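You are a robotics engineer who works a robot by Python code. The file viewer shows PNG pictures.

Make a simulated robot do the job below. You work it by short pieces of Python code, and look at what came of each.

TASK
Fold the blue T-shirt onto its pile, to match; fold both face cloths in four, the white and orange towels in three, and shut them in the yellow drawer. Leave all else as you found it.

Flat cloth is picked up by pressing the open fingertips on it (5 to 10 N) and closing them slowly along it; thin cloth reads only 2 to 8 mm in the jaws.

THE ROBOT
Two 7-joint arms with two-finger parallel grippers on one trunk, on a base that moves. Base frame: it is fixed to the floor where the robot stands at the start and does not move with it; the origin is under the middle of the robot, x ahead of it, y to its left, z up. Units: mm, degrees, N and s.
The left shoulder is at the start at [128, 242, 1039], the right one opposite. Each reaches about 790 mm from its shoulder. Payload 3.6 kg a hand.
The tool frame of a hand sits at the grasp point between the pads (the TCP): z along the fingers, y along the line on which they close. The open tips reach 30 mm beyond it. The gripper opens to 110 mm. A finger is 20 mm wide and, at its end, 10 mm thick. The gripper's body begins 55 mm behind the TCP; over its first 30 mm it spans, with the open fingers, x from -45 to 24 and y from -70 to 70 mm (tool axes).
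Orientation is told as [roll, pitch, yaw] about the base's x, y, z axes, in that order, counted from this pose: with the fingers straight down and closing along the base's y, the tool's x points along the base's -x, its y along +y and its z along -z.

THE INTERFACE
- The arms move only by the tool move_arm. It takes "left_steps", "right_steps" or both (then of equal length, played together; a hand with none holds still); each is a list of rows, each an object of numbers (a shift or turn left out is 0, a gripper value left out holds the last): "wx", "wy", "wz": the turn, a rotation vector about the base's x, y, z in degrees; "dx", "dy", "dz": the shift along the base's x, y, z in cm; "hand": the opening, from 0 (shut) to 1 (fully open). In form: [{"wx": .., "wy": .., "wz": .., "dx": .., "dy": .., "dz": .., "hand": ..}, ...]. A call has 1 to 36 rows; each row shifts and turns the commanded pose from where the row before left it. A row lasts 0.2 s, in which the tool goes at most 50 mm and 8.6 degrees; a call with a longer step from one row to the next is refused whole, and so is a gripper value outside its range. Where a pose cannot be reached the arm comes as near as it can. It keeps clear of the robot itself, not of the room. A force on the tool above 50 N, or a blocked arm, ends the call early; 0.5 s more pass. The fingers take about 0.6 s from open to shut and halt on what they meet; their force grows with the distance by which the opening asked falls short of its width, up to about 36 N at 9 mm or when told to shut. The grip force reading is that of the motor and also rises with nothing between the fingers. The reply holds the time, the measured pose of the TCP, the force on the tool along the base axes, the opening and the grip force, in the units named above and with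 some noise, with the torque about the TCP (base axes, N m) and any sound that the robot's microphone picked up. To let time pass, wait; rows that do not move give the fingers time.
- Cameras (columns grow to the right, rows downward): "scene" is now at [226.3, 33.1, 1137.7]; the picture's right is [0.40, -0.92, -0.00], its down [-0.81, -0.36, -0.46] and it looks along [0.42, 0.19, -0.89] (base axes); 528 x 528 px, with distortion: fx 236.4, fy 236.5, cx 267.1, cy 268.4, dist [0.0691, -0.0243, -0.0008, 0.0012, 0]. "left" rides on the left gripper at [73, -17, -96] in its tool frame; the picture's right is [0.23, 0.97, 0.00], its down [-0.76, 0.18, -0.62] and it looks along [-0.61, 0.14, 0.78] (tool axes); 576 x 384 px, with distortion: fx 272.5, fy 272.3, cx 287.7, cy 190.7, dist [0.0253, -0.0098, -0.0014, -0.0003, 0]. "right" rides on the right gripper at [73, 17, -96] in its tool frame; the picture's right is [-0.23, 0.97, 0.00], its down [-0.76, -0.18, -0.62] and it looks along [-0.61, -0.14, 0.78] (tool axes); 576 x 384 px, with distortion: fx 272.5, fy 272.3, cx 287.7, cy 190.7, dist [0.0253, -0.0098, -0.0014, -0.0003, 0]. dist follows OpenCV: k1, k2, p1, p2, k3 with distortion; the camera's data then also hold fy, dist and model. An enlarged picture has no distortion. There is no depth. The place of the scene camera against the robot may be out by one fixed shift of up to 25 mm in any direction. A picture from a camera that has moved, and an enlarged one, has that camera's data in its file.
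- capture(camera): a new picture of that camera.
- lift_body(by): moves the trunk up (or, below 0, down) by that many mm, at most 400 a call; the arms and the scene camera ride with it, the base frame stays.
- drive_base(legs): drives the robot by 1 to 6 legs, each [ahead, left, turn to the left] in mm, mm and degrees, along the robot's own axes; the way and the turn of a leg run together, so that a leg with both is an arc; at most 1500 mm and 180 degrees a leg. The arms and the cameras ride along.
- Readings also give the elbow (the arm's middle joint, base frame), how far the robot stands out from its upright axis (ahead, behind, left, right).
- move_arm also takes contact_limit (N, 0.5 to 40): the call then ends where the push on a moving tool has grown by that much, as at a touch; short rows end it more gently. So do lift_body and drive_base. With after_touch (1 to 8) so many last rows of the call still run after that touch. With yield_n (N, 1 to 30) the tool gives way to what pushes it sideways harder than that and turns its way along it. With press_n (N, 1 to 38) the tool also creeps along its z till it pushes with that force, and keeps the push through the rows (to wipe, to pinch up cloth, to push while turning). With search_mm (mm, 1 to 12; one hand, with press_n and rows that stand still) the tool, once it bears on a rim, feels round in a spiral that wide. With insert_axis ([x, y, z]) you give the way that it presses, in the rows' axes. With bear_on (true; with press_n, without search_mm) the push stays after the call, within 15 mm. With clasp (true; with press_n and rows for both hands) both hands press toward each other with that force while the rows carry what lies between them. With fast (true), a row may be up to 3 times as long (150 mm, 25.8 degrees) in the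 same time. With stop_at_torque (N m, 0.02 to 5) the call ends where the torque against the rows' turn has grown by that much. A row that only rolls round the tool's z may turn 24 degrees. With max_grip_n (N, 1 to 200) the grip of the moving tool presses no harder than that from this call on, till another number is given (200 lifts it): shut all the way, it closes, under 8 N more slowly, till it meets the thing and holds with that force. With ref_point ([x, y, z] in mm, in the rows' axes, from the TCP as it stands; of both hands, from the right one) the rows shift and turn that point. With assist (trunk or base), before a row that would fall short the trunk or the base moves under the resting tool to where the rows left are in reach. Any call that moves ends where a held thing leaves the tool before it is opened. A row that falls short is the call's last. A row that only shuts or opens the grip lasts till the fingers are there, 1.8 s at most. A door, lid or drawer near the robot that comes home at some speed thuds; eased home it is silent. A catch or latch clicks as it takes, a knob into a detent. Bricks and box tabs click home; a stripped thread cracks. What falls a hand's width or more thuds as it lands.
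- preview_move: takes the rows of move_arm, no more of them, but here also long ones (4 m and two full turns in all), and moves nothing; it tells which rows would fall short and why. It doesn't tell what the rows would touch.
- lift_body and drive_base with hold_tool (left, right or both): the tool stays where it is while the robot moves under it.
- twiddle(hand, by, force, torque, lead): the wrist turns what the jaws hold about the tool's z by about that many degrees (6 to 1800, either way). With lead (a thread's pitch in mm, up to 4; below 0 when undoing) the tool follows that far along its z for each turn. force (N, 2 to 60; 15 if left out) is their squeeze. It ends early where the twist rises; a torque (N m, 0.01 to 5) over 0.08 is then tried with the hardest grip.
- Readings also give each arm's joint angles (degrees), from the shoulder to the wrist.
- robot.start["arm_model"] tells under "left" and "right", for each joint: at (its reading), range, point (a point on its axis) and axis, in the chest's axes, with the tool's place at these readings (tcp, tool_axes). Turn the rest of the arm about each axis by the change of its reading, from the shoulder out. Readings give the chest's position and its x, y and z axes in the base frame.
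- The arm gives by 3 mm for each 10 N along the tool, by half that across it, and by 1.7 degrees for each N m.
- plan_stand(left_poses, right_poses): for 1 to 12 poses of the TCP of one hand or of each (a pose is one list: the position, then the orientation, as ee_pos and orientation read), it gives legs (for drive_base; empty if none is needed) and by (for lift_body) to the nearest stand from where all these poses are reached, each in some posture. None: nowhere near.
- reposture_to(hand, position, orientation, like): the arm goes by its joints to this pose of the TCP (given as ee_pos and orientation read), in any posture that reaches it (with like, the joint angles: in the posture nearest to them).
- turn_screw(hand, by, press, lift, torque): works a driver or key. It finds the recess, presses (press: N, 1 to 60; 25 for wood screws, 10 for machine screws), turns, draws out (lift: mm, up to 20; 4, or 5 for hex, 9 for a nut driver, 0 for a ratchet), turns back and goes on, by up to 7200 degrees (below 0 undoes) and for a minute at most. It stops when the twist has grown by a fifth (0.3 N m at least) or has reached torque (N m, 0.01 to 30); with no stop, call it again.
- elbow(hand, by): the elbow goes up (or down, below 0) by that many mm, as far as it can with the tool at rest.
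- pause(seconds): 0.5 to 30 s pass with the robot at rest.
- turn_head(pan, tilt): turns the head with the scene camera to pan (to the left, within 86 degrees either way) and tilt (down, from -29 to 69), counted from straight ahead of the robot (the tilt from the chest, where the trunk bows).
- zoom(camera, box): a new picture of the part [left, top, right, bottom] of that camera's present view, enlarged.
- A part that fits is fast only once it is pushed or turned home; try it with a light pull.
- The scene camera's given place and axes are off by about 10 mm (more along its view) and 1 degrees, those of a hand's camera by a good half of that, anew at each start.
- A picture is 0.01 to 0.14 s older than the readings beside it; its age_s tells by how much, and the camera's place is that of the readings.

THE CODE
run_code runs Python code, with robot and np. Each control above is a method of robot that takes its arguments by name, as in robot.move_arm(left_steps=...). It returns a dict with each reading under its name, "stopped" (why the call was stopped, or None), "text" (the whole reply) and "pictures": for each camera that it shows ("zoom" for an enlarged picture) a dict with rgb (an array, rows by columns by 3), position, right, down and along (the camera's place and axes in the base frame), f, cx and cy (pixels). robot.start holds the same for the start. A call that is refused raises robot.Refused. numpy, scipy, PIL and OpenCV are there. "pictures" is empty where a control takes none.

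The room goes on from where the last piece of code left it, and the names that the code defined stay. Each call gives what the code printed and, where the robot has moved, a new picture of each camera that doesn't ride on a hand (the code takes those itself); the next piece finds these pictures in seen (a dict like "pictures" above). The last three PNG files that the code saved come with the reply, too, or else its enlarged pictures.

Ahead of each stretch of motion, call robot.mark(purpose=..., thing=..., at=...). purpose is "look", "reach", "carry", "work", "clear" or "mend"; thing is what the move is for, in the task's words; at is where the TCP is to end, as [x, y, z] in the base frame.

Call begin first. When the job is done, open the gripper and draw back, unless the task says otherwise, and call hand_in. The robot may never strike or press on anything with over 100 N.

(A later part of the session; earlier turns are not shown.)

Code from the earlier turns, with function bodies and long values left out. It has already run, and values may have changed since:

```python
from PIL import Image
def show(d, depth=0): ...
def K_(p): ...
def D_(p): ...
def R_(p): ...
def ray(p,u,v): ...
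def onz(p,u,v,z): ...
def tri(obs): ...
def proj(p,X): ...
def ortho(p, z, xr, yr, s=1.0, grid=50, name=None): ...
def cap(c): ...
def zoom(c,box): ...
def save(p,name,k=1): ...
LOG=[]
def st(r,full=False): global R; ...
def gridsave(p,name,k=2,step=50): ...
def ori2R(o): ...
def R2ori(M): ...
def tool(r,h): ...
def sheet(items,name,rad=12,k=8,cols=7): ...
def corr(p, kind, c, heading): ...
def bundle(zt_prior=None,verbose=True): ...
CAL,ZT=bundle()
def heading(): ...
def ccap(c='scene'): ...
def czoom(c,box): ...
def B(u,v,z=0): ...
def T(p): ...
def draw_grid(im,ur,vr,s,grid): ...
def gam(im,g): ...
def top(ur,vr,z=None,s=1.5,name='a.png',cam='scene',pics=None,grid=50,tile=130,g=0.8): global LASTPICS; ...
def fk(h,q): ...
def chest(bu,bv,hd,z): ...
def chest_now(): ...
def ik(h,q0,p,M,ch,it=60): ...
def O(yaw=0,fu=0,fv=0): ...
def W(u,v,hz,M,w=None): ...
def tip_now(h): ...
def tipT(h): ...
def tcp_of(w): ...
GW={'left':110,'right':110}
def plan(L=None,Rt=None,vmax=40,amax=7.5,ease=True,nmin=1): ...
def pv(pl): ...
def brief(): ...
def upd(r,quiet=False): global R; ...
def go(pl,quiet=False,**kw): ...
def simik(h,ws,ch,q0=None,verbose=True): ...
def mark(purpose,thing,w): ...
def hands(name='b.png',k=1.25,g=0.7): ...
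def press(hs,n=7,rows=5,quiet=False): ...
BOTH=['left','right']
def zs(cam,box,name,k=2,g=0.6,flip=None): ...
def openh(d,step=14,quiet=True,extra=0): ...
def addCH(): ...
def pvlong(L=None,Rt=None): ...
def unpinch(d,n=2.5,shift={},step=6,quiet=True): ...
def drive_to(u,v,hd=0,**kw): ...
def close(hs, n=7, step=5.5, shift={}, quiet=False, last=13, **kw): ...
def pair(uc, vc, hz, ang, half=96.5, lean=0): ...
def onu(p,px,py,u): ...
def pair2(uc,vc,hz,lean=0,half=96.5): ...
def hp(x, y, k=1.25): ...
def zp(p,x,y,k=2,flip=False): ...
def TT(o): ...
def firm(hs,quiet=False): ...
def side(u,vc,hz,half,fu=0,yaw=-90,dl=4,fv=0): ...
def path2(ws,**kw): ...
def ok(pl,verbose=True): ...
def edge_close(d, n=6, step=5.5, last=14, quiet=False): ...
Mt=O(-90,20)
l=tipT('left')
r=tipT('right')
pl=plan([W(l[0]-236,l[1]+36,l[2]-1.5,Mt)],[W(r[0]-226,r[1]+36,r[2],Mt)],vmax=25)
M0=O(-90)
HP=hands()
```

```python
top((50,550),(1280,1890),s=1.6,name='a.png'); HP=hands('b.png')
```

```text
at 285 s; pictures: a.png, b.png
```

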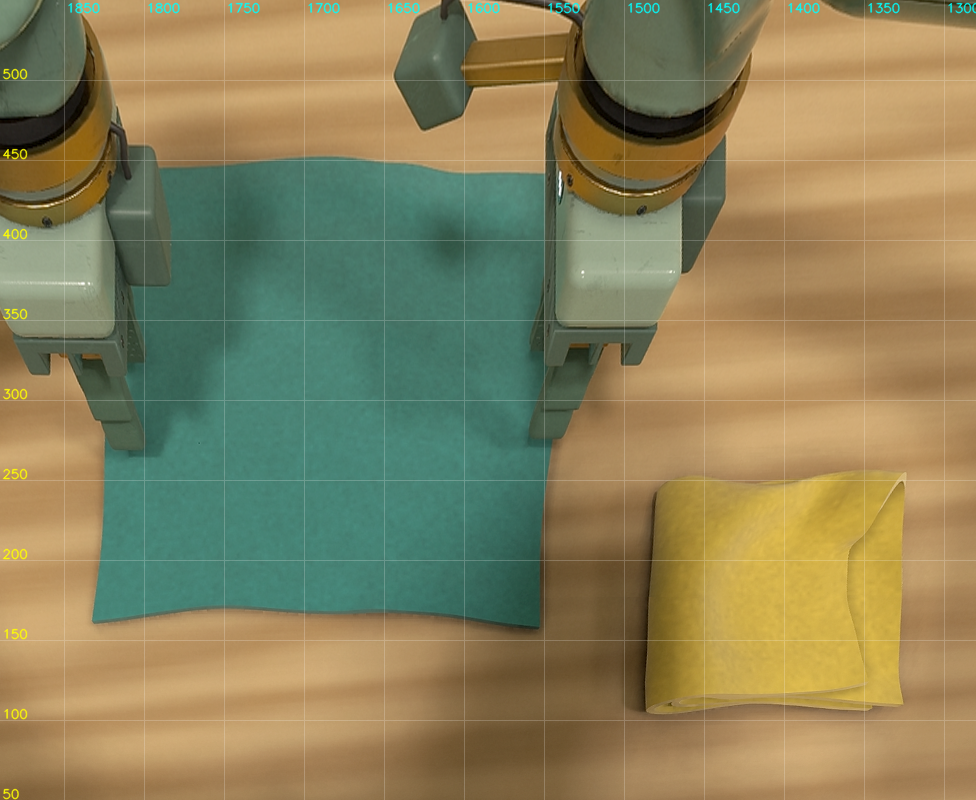

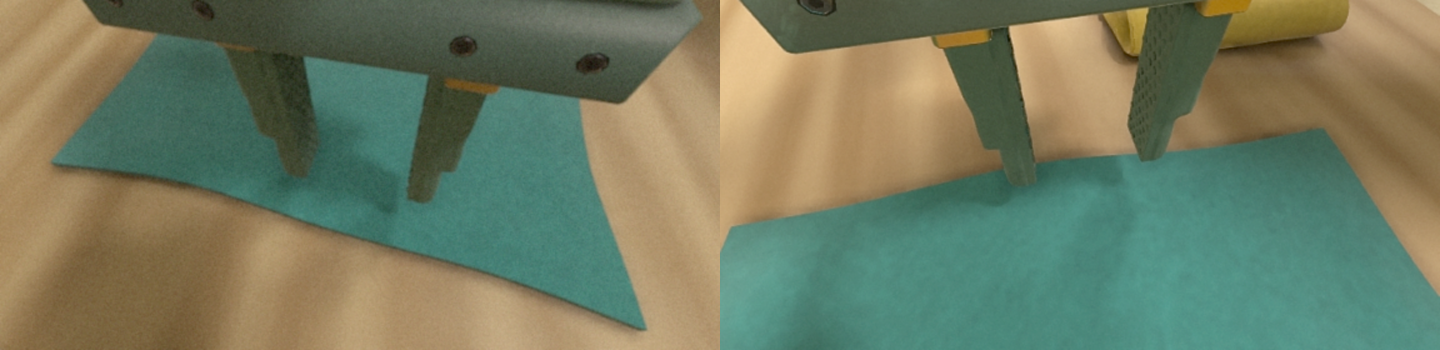

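```python
M=O(-92)
wl=W(308,1794,9.5,M); wr=W(297,1572,5.5,M)
mark('reach','teal face cloth',wr)
pl=plan([W(305,1795,20,M),wl],[W(295,1570,16,M),wr],vmax=15)
if ok(pl):
    go(pl); print(tipT('left'),tipT('right'))
    press(BOTH,6,4); print(tipT('left'),tipT('right'))
    close(BOTH,6); firm(BOTH); print(tipT('left'),tipT('right'))
HP=hands('b.png'); top((50,550),(1280,1890),s=1.6,name='a.png');
```

```text
rows 4 every row is in reach
t=286.1 stop=None base=[-253. 1659.] hd=-0.1 chestz=1173.4
 l: tip=[ 308.  1793.9    9.1] o=[ -0.1   0.  -92. ] F=[0.1, -0.1, 0.8] w=42.3 g=0.0 q=[83, 24, -91, 76, 106, -95, -11]
 r: tip=[ 296.9 1571.4    4.5] o=[  0.1  -0.2 -92. ] F=[0.1, -0.1, -0.2] w=41.6 g=0.0 q=[89, 16, -102, 74, -121, 87, -55]
  >> left joints allow a turn about the tool's z of: [160.0, -190.0]
  >> right joints allow a turn about the tool's z of: [240.0, -120.0]
[ 308.  1793.9    9.1] [ 296.9 1571.4    4.5]
t=287.2 stop=None base=[-253. 1659.] hd=-0.1 chestz=1173.5
 l: tip=[ 308.5 1793.6    7.2] o=[  0.   0. -92.] F=[-1.1, 0.6, 6.6] w=42.3 g=0.0 q=[83, 24, -91, 75, 106, -95, -11]
 r: tip=[ 297.4 1571.3    2. ] o=[  0.3  -0.2 -92. ] F=[1.0, -0.3, 5.1] w=41.6 g=0.0 q=[89, 16, -102, 73, -121, 87, -55]
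  >> left joints allow a turn about the tool's z of: [160.0, -190.0]
  >> right joints allow a turn about the tool's z of: [240.0, -120.0]
[ 308.5 1793.6    7.2] [ 297.4 1571.3    2. ]
t=290.3 stop=None base=[-253. 1659.] hd=-0.1 chestz=1173.4
 l: tip=[ 308.5 1793.4    7.2] o=[  0.   -0.4 -92.2] F=[-0.4, -0.8, 5.7] w=4.5 g=36.6 q=[83, 24, -90, 75, 106, -95, -12]
 r: tip=[ 297.4 1571.8    1.9] o=[  0.2  -0.1 -92.1] F=[-0.9, -0.7, 5.4] w=4.5 g=35.6 q=[89, 16, -102, 73, -121, 87, -55]
  >> left joints allow a turn about the tool's z of: [160.0, -190.0]
  >> right joints allow a turn about the tool's z of: [240.0, -120.0]
[ 308.5 1793.4    7.2] [ 297.4 1571.8    1.9]
at 290 s; pictures: scene, b.png, a.png
```

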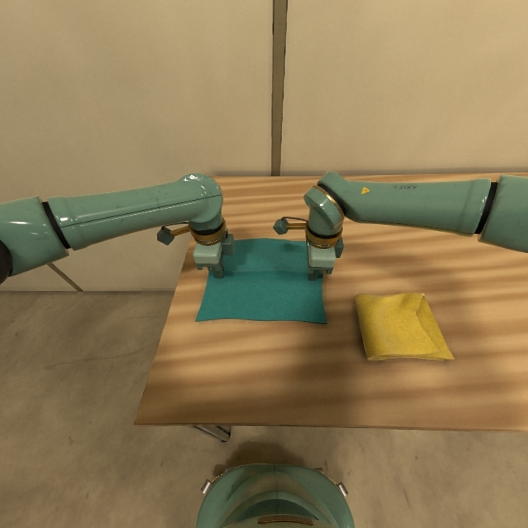

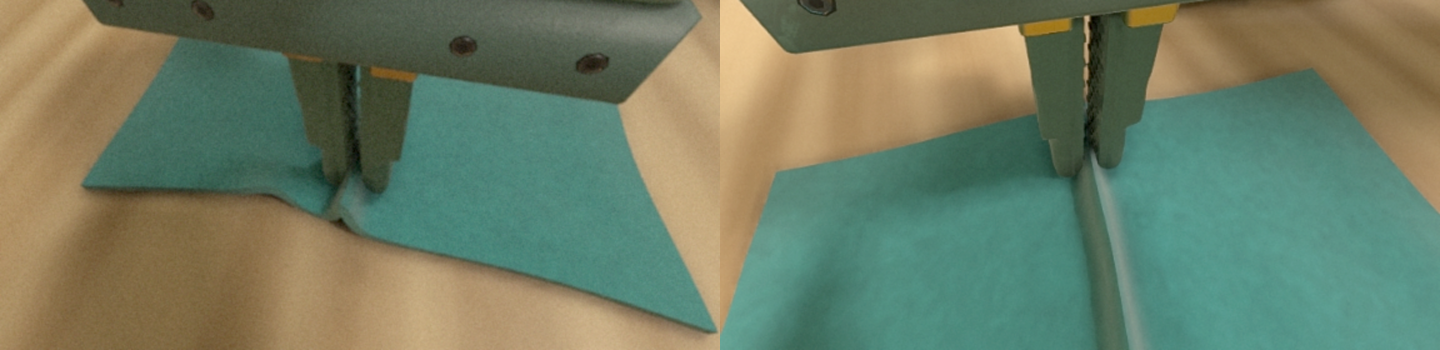

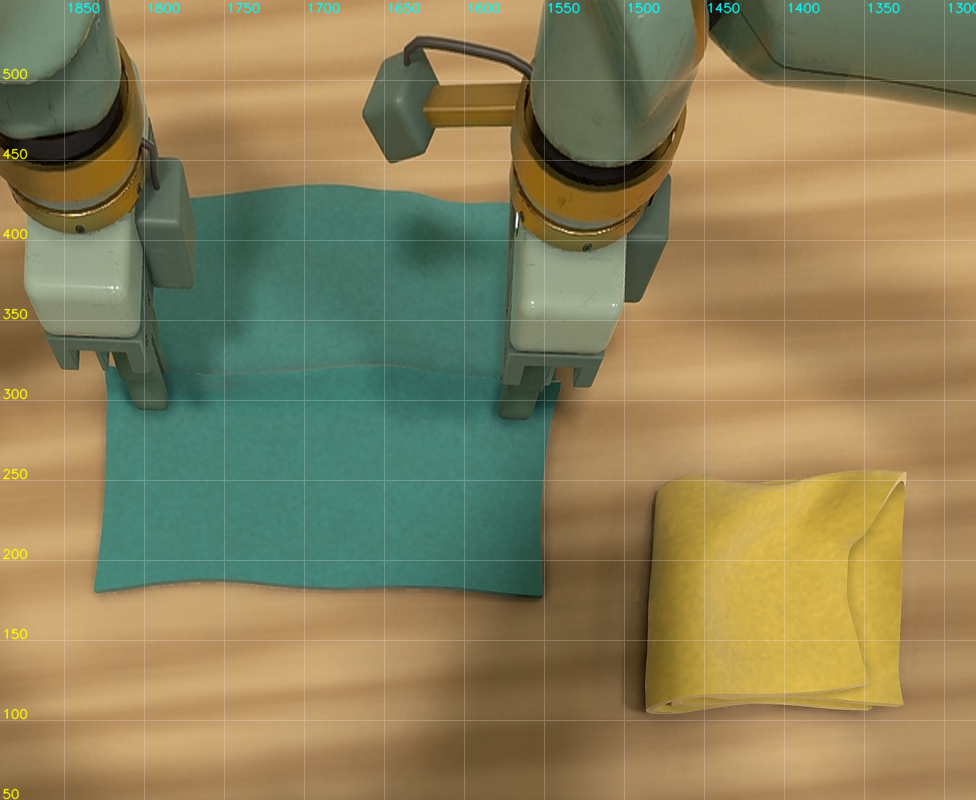

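```python
h=111.5
ws=[(W(304,1794,50,O(-92)),W(294,1571.5,46,O(-92))),
    side(270,1686,120,h,0,-91),side(190,1692,150,h,0),side(85,1697,146,h,0)]
mark('work','teal face cloth',ws[-1][1])
pl=path2(ws,vmax=32)
if ok(pl): go(pl)
HP=hands('b.png'); zs('scene',[160,200,400,440],'a.png',k=1.6);
```

```text
rows 11 every row is in reach
t=293.5 stop=None base=[-253. 1659.] hd=-0.1 chestz=1171.8
 l: tip=[  85.1 1809.7  147.8] o=[  0.    0.3 -89.8] F=[0.0, -0.1, 0.3] w=4.5 g=36.0 q=[105, 45, -96, 138, 124, -104, 35]
 r: tip=[  85.2 1585.4  143.2] o=[ -0.2   0.2 -90. ] F=[0.0, 0.0, -0.3] w=4.5 g=36.2 q=[103, 27, -94, 130, -122, 104, -20]
  >> left joints allow a turn about the tool's z of: [240.0, -170.0]
  >> right joints allow a turn about the tool's z of: [220.0, -160.0]
at 295 s; pictures: scene, b.png, a.png
```

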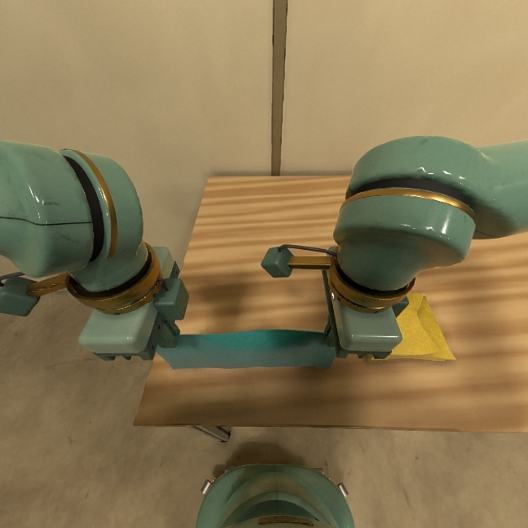

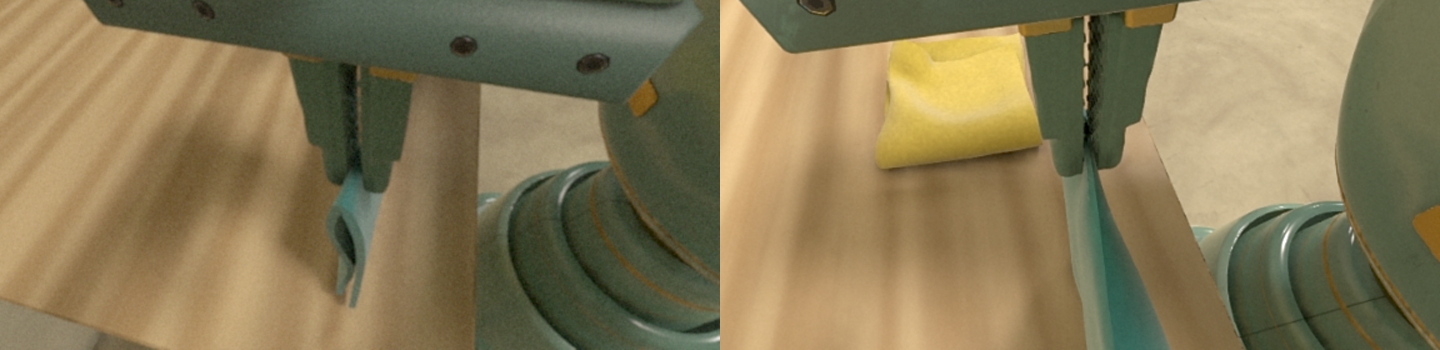

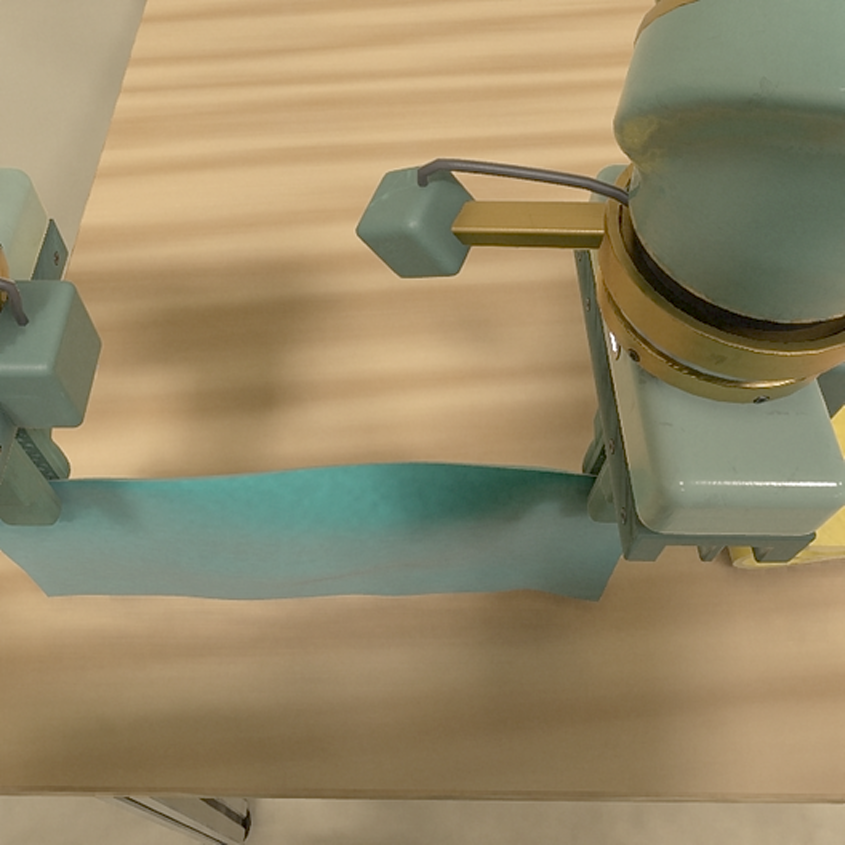

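```python
h=113; vc=1698
ws=[side(107,vc,121,h),side(142,vc,100,h,-5),side(192,vc,55,h,-14),side(237,vc,13,h,-24)]
mark('work','teal face cloth',ws[-1][1])
pl=path2(ws,vmax=22)
if ok(pl): go(pl)
HP=hands('b.png'); top((50,550),(1280,1890),s=1.6,name='a.png');
```

```text
rows 11 every row is in reach
t=298.2 stop=None base=[-253. 1659.] hd=-0.1 chestz=1171.9
 l: tip=[ 236.7 1810.4   16.5] o=[-23.9  -0.1 -90. ] F=[0.0, -1.0, 0.7] w=4.5 g=36.4 q=[86, 24, -96, 70, 136, -111, -8]
 r: tip=[ 237.3 1585.1   13. ] o=[-23.8   0.1 -89.9] F=[0.0, 0.0, 0.0] w=4.5 g=36.0 q=[90, 9, -105, 60, -104, 104, -75]
  >> left joints allow a turn about the tool's z of: [190.0, -200.0]
  >> right joints allow a turn about the tool's z of: [260.0, -90.0]
at 298 s; pictures: scene, b.png, a.png
```

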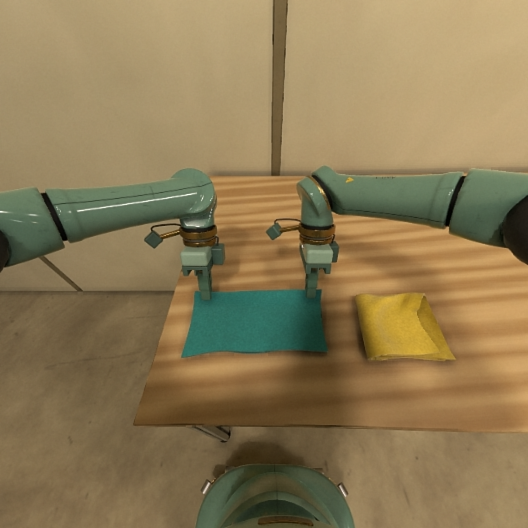

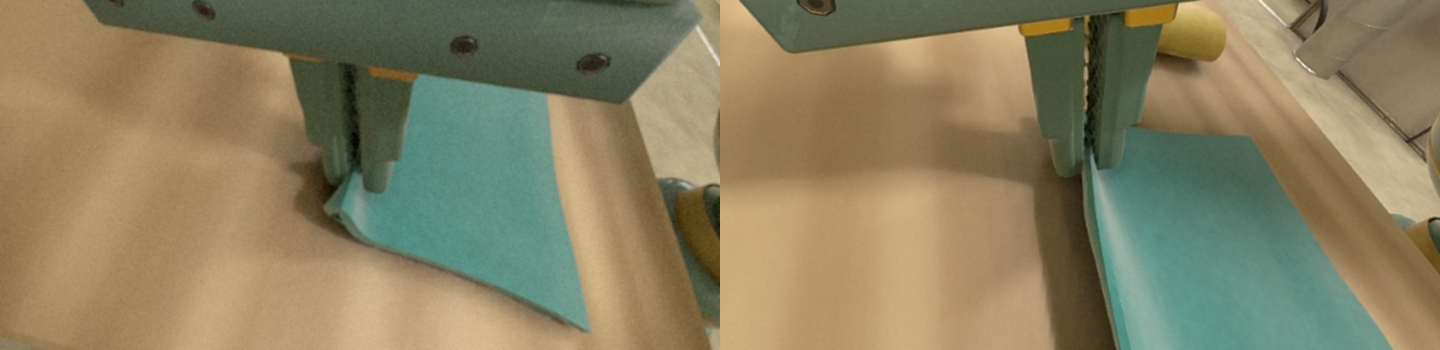

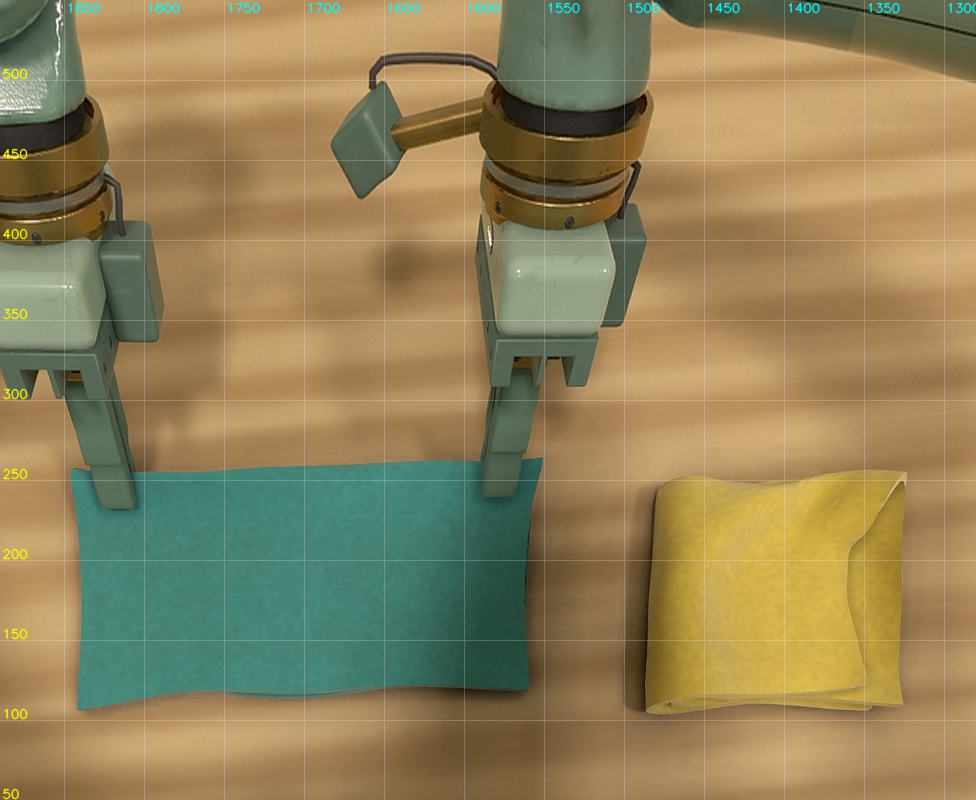

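```python
mark('clear','teal face cloth',W(250,1585,45,O(-90,-20)))
openh({'left':24,'right':24},step=10)
L=[W(252,1811,48,O(-90,-20)),W(235,1790,75,O(-65,-8)),W(200,1660,70,O(-20,0,4),40),W(186,1580,38,O(0,0,8),44)]
Rt=[W(252,1585,44,O(-90,-20)),W(245,1500,95,O(-70,-8)),W(230,1370,130,O(-45,0)),W(215,1290,140,O(-30,0),40)]
pl=plan(L,Rt,vmax=42)
print(ok(pl))
simik('left',[W(186,1578,8,O(0,0,8)),W(186,1595,8,O(0,0,17)),W(186,1700,86,O(0,0,-5)),W(186,1822,25,O(0,0,-32))],chest(-253,1659,0,1172));
```

```text
rows 15 every row is in reach
True
l [ 186. 1578.  809.] err 0.2 0.0 q [ 103.  -17. -125.   70.  128.  -78.  103.] elb [ 117. 1788. 1172.] d 525.0
l [ 186. 1595.  809.] err 0.2 0.0 q [  95.  -17. -117.   65.  125.  -98.  111.] elb [ 114. 1786. 1136.] d 538.0
l [ 186. 1700.  887.] err 0.0 0.0 q [ 116.   16. -122.  106.  119.  -65.   99.] elb [ 122. 1965. 1244.] d 409.0
l [ 186. 1822.  826.] err 0.0 0.0 q [  98.   54. -119.  109.  117.  -44.   51.] elb [  28. 2138. 1151.] d 396.0
at 304 s; pictures: scene
```

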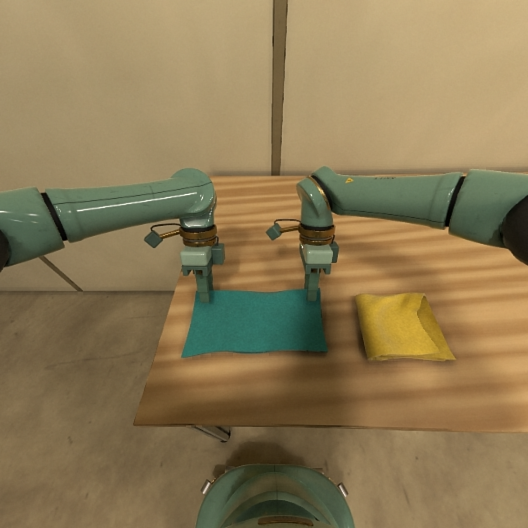

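```python
mark('reach','teal face cloth',L[-1])
go(pl)
HP=hands('b.png'); top((50,450),(1450,1890),s=2.2,name='a.png',z=ZT+8);
```

```text
t=307.8 stop=None base=[-253. 1659.] hd=-0.1 chestz=1171.8
 l: tip=[ 185.6 1579.5   38. ] o=[8.  0.2 0.2] F=[-0.1, 0.0, 0.6] w=44.4 g=0.0 q=[101, -11, -114, 75, 124, -89, 110]
 r: tip=[ 215.1 1289.9  139.8] o=[  0.2  -0.1 -30.2] F=[0.1, -0.3, -0.1] w=40.2 g=0.0 q=[118, 66, -114, 106, -114, 97, -142]
  >> left joints allow a turn about the tool's z of: [300.0, -80.0]
  >> right joints allow a turn about the tool's z of: [320.0, -30.0]
at 308 s; pictures: scene, b.png, a.png
```

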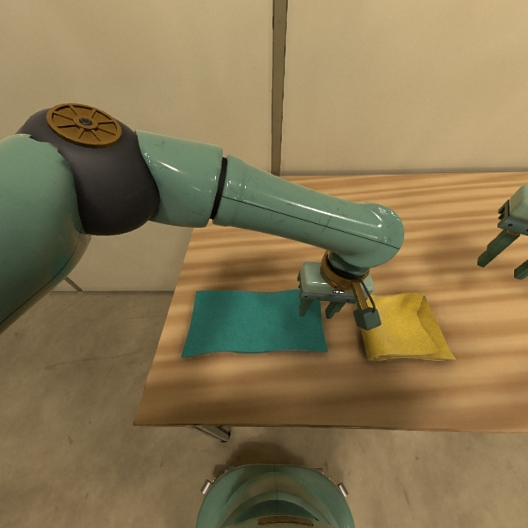

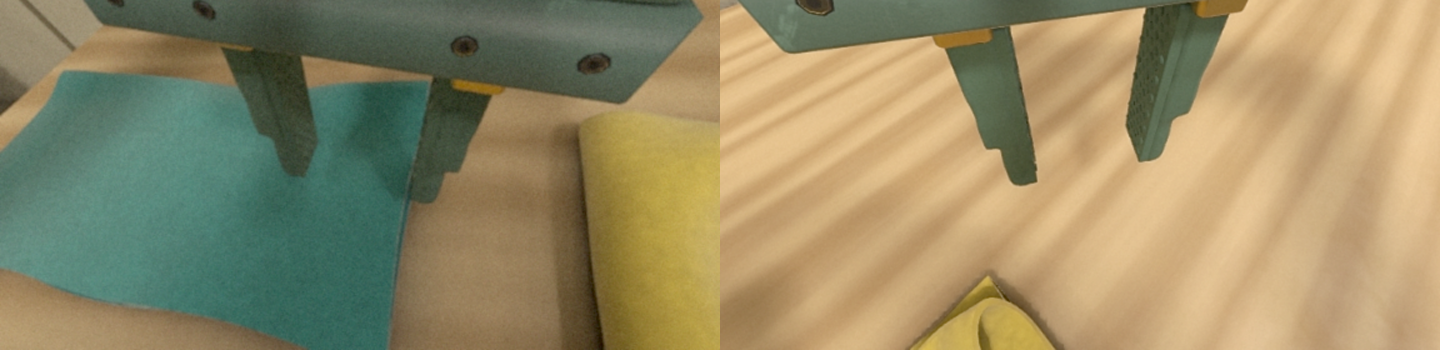

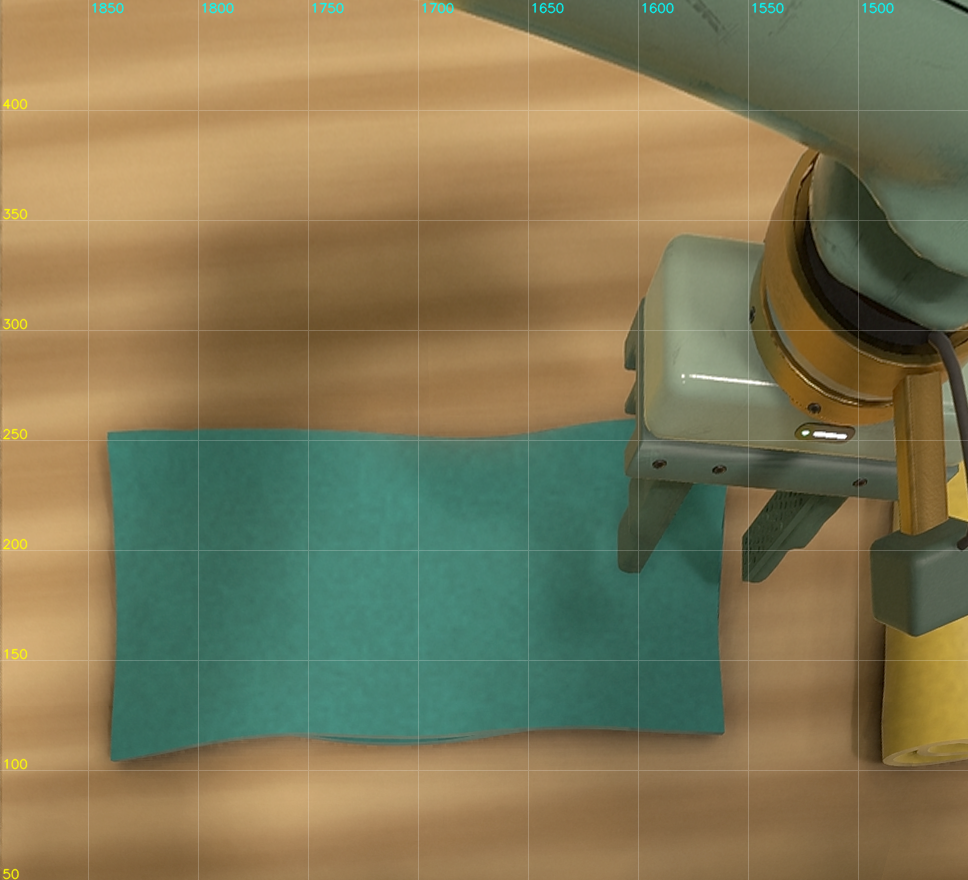

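```python
top((90,290),(1500,1700),s=4,name='a.png',z=ZT+4+6,pics=[HP[0]],grid=20);
print([l for l in [ (x.get('left_ee_pos'),) for x in LOG[-1:]]])
```

```text
[([478.8, 1436.2, 868.5],)]
at 308 s; pictures: a.png
```

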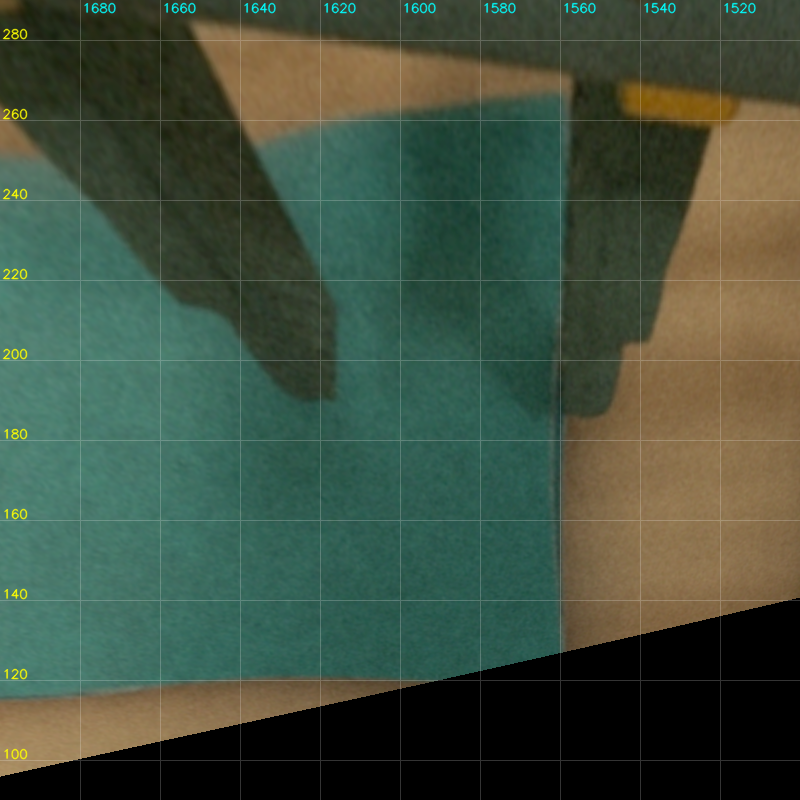

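```python
w=W(187,1577.5,11,O(0,0,8))
mark('reach','teal face cloth',w)
go(plan([w],None,vmax=14))
press(['left'],6,4); print(tipT('left'))
edge_close({'left':(0,17,O(0,0,17))},6); firm(['left']); print(tipT('left'))
HP=hands('b.png'); top((50,450),(1450,1890),s=2.2,name='a.png',z=ZT+8);
```

```text
t=308.7 stop=None base=[-253. 1659.] hd=-0.1 chestz=1171.8
 l: tip=[ 187.4 1578.    10.8] o=[8.  0.2 0.1] F=[-0.1, -0.1, 0.6] w=44.4 g=0.0 q=[98, -12, -116, 72, 121, -87, 109]
 r: tip=[ 214.6 1289.6  140.3] o=[  0.2  -0.1 -30.2] F=[0.0, -0.1, -0.1] w=40.2 g=0.1 q=[118, 67, -114, 106, -115, 97, -142]
  >> left joints allow a turn about the tool's z of: [290.0, -80.0]
t=309.7 stop=None base=[-253. 1659.] hd=-0.1 chestz=1171.9
 l: tip=[ 187.3 1578.6    7.2] o=[7.8 0.1 0. ] F=[-1.2, 0.9, 7.2] w=44.1 g=0.1 q=[97, -12, -116, 72, 121, -87, 109]
 r: tip=[ 214.1 1290.   140.8] o=[  0.2  -0.1 -30.2] F=[0.0, -0.2, -0.2] w=40.2 g=0.1 q=[118, 67, -114, 106, -115, 97, -142]
  >> left joints allow a turn about the tool's z of: [290.0, -80.0]
[ 187.3 1578.6    7.2]
t=311.8 stop=None base=[-253. 1659.] hd=-0.1 chestz=1171.8
 l: tip=[ 187.  1595.     7.2] o=[17.4  0.  -0.3] F=[-0.5, -0.7, 5.4] w=8.8 g=35.7 q=[97, -17, -120, 66, 127, -96, 111]
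 r: tip=[ 214.5 1289.6  140.6] o=[  0.2  -0.1 -30.2] F=[0.0, 0.0, -0.2] w=40.2 g=0.1 q=[118, 67, -114, 106, -115, 97, -142]
  >> left joints allow a turn about the tool's z of: [300.0, -70.0]
[ 187.  1595.     7.2]
at 312 s; pictures: scene, b.png, a.png
```

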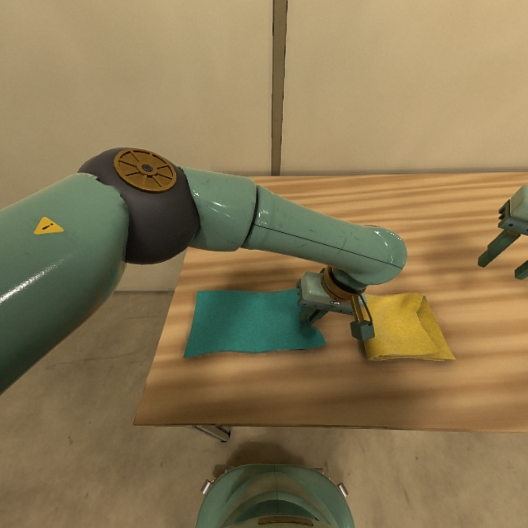

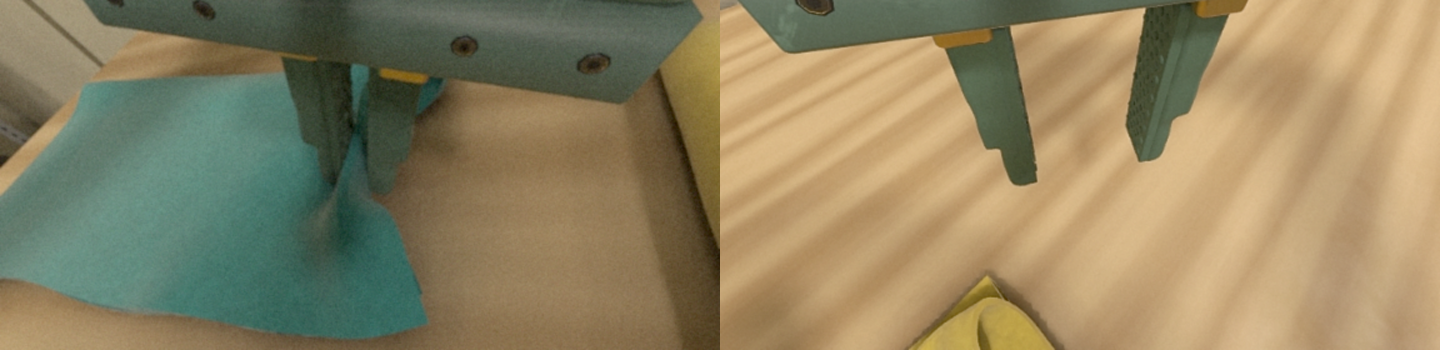

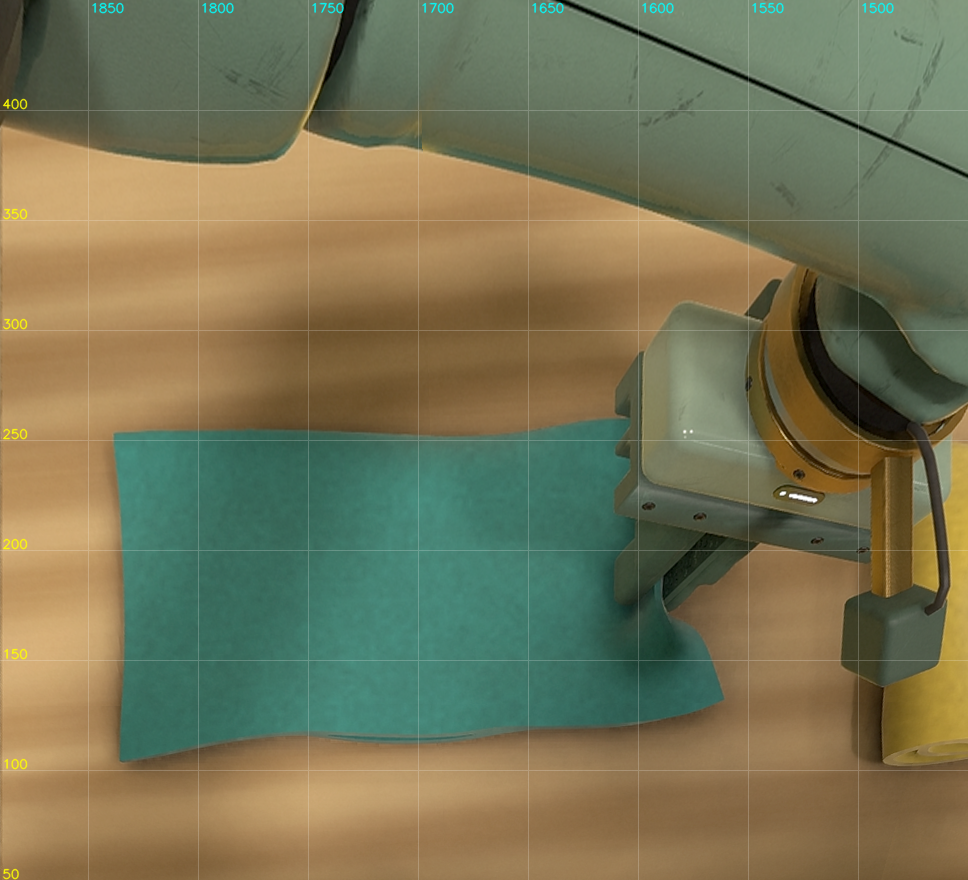

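```python
ws=[W(187,1604,38,O(0,0,15)),W(186,1640,72,O(0,0,8)),W(186,1700,88,O(0,0,-4)),W(185,1760,70,O(0,0,-18)),W(184,1798,42,O(0,0,-28)),W(184,1808,27,O(0,0,-32))]
mark('work','teal face cloth',ws[-1])
pl=plan(ws,None,vmax=24)
if ok(pl): go(pl)
HP=hands('b.png'); top((50,450),(1450,1890),s=2.2,name='a.png',z=ZT+12);
```

```text
rows 13 every row is in reach
t=314.9 stop=None base=[-253. 1659.] hd=-0.1 chestz=1171.7
 l: tip=[ 184.5 1808.8   26.4] o=[-32.4   0.    0.1] F=[0.3, -0.5, 1.7] w=7.7 g=33.4 q=[80, 57, -96, 111, 110, -56, 61]
 r: tip=[ 214.6 1289.7  140.5] o=[  0.2  -0.1 -30.2] F=[0.0, 0.0, -0.1] w=40.2 g=0.1 q=[118, 67, -114, 106, -115, 97, -142]
  >> left joints allow a turn about the tool's z of: [240.0, -140.0]
at 315 s; pictures: scene, b.png, a.png
```

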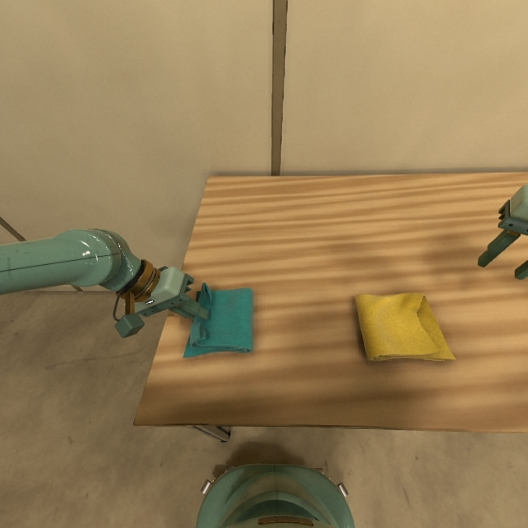

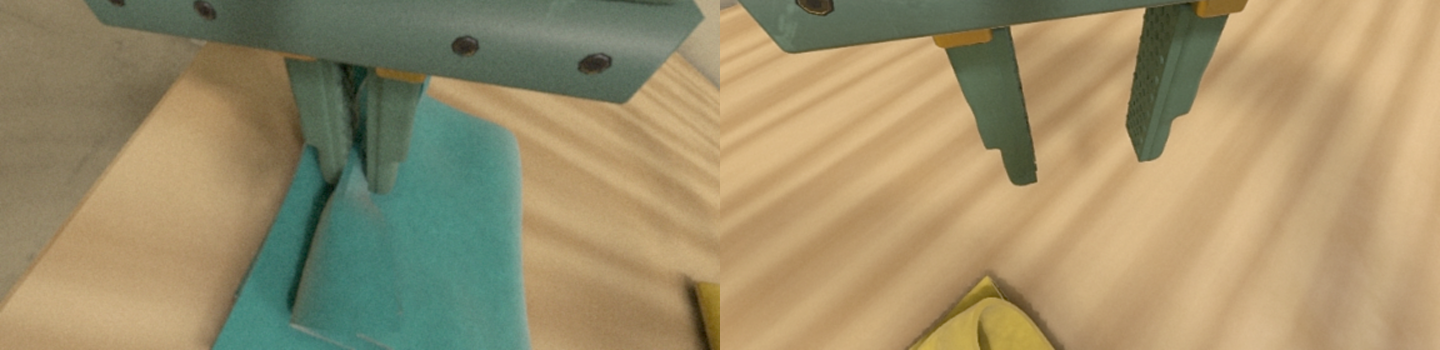

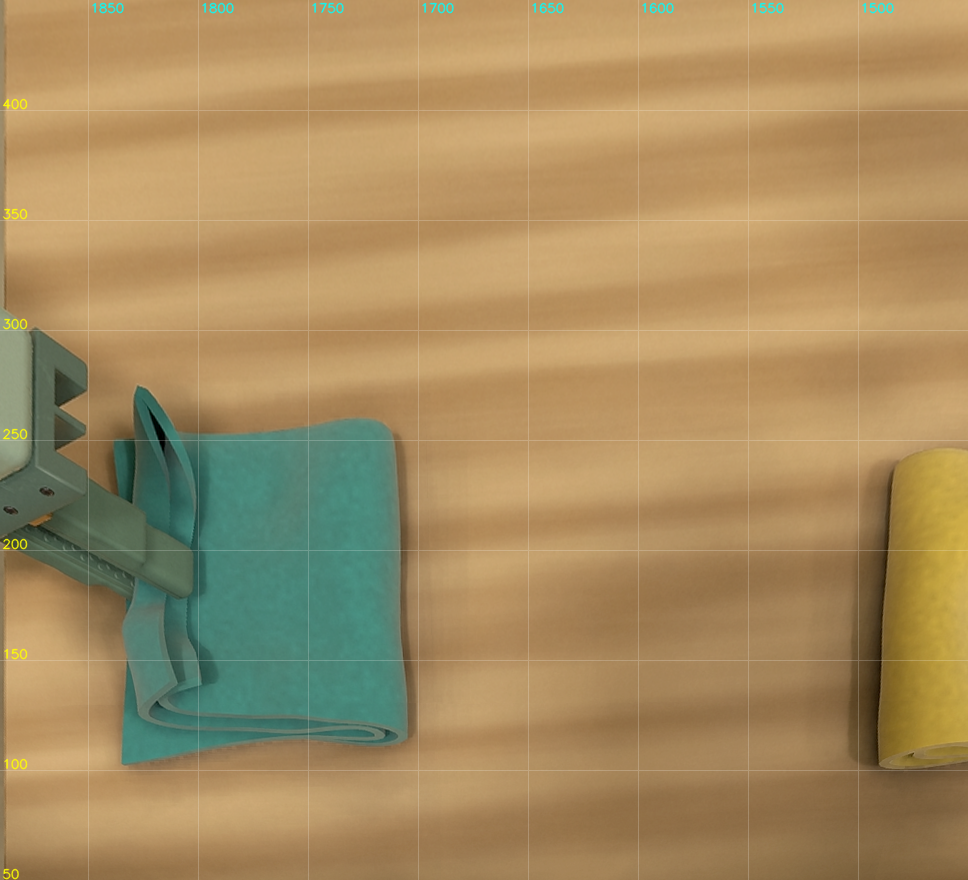

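```python
w=W(184,1816,28,O(0,0,-26),30)
mark('clear','teal face cloth',w)
GW['left']=8
go(plan([w],None,vmax=3,ease=False))
HP=hands('b.png'); top((50,350),(1620,1890),s=3,name='a.png',z=ZT+12);
```

```text
t=315.9 stop=None base=[-253. 1659.] hd=-0.1 chestz=1171.7
 l: tip=[ 184.5 1815.6   27.6] o=[-25.9   0.1   0.3] F=[0.1, 0.1, 0.3] w=29.7 g=0.0 q=[84, 55, -98, 112, 106, -61, 70]
 r: tip=[ 214.5 1289.9  140.1] o=[  0.2  -0.1 -30.2] F=[-0.2, -0.1, -0.3] w=40.2 g=0.0 q=[118, 67, -114, 106, -115, 97, -142]
  >> left joints allow a turn about the tool's z of: [240.0, -120.0]
at 316 s; pictures: scene, b.png, a.png
```

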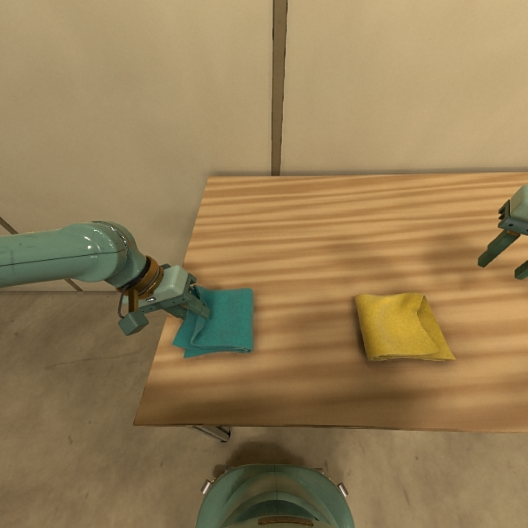

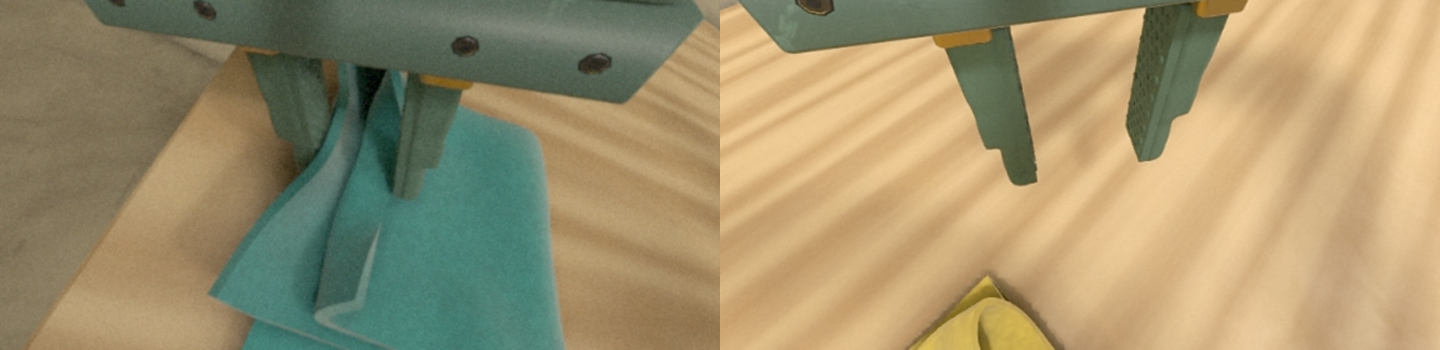

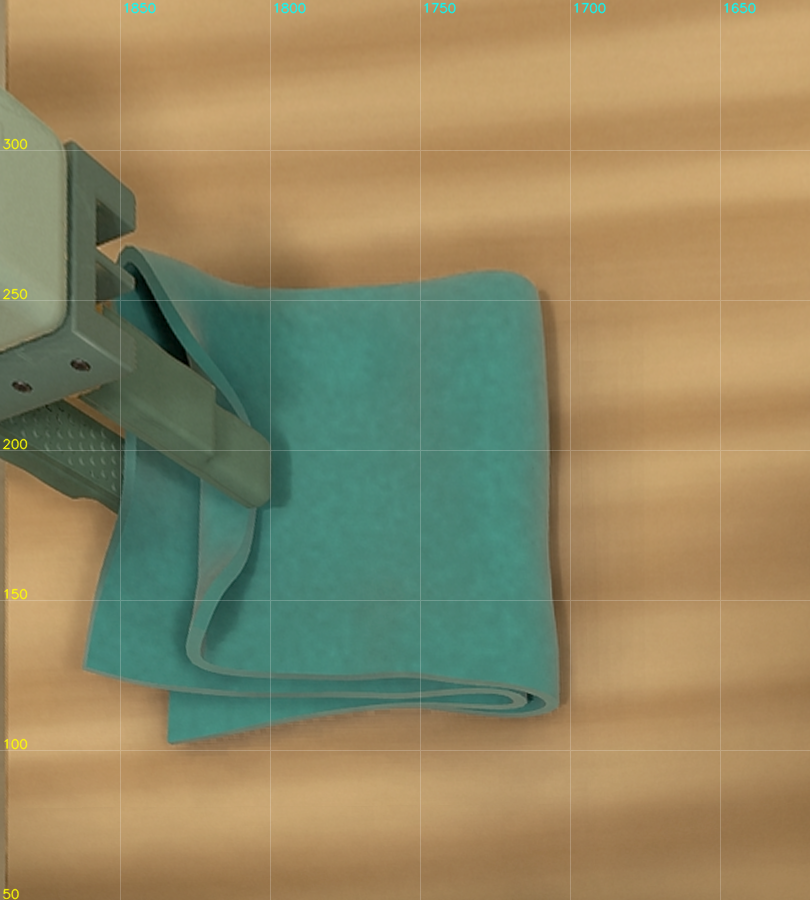

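```python
ws=[W(184,1836,27,O(0,0,-18)),W(184,1860,27,O(0,0,-14)),W(184,1876,45,O(0,0,-12)),W(184,1878,80,O(0,0,-8))]
mark('clear','teal face cloth',ws[-1])
pl=plan(ws,None,vmax=14)
if ok(pl): go(pl)
HP=hands('b.png'); top((50,350),(1620,1890),s=3,name='a.png',z=ZT+12);
```

```text
rows 9 every row is in reach
t=318.2 stop=None base=[-253. 1659.] hd=-0.1 chestz=1171.7
 l: tip=[ 182.9 1877.9   80.4] o=[-7.9 -0.2 -0. ] F=[0.3, 0.0, 0.0] w=29.7 g=0.1 q=[98, 57, -102, 118, 112, -85, 86]
 r: tip=[ 214.4 1290.   140.2] o=[  0.2  -0.1 -30.2] F=[-0.4, 0.0, -0.1] w=40.2 g=0.1 q=[118, 67, -114, 106, -115, 97, -142]
  >> left joints allow a turn about the tool's z of: [260.0, -90.0]
at 318 s; pictures: scene, b.png, a.png
```

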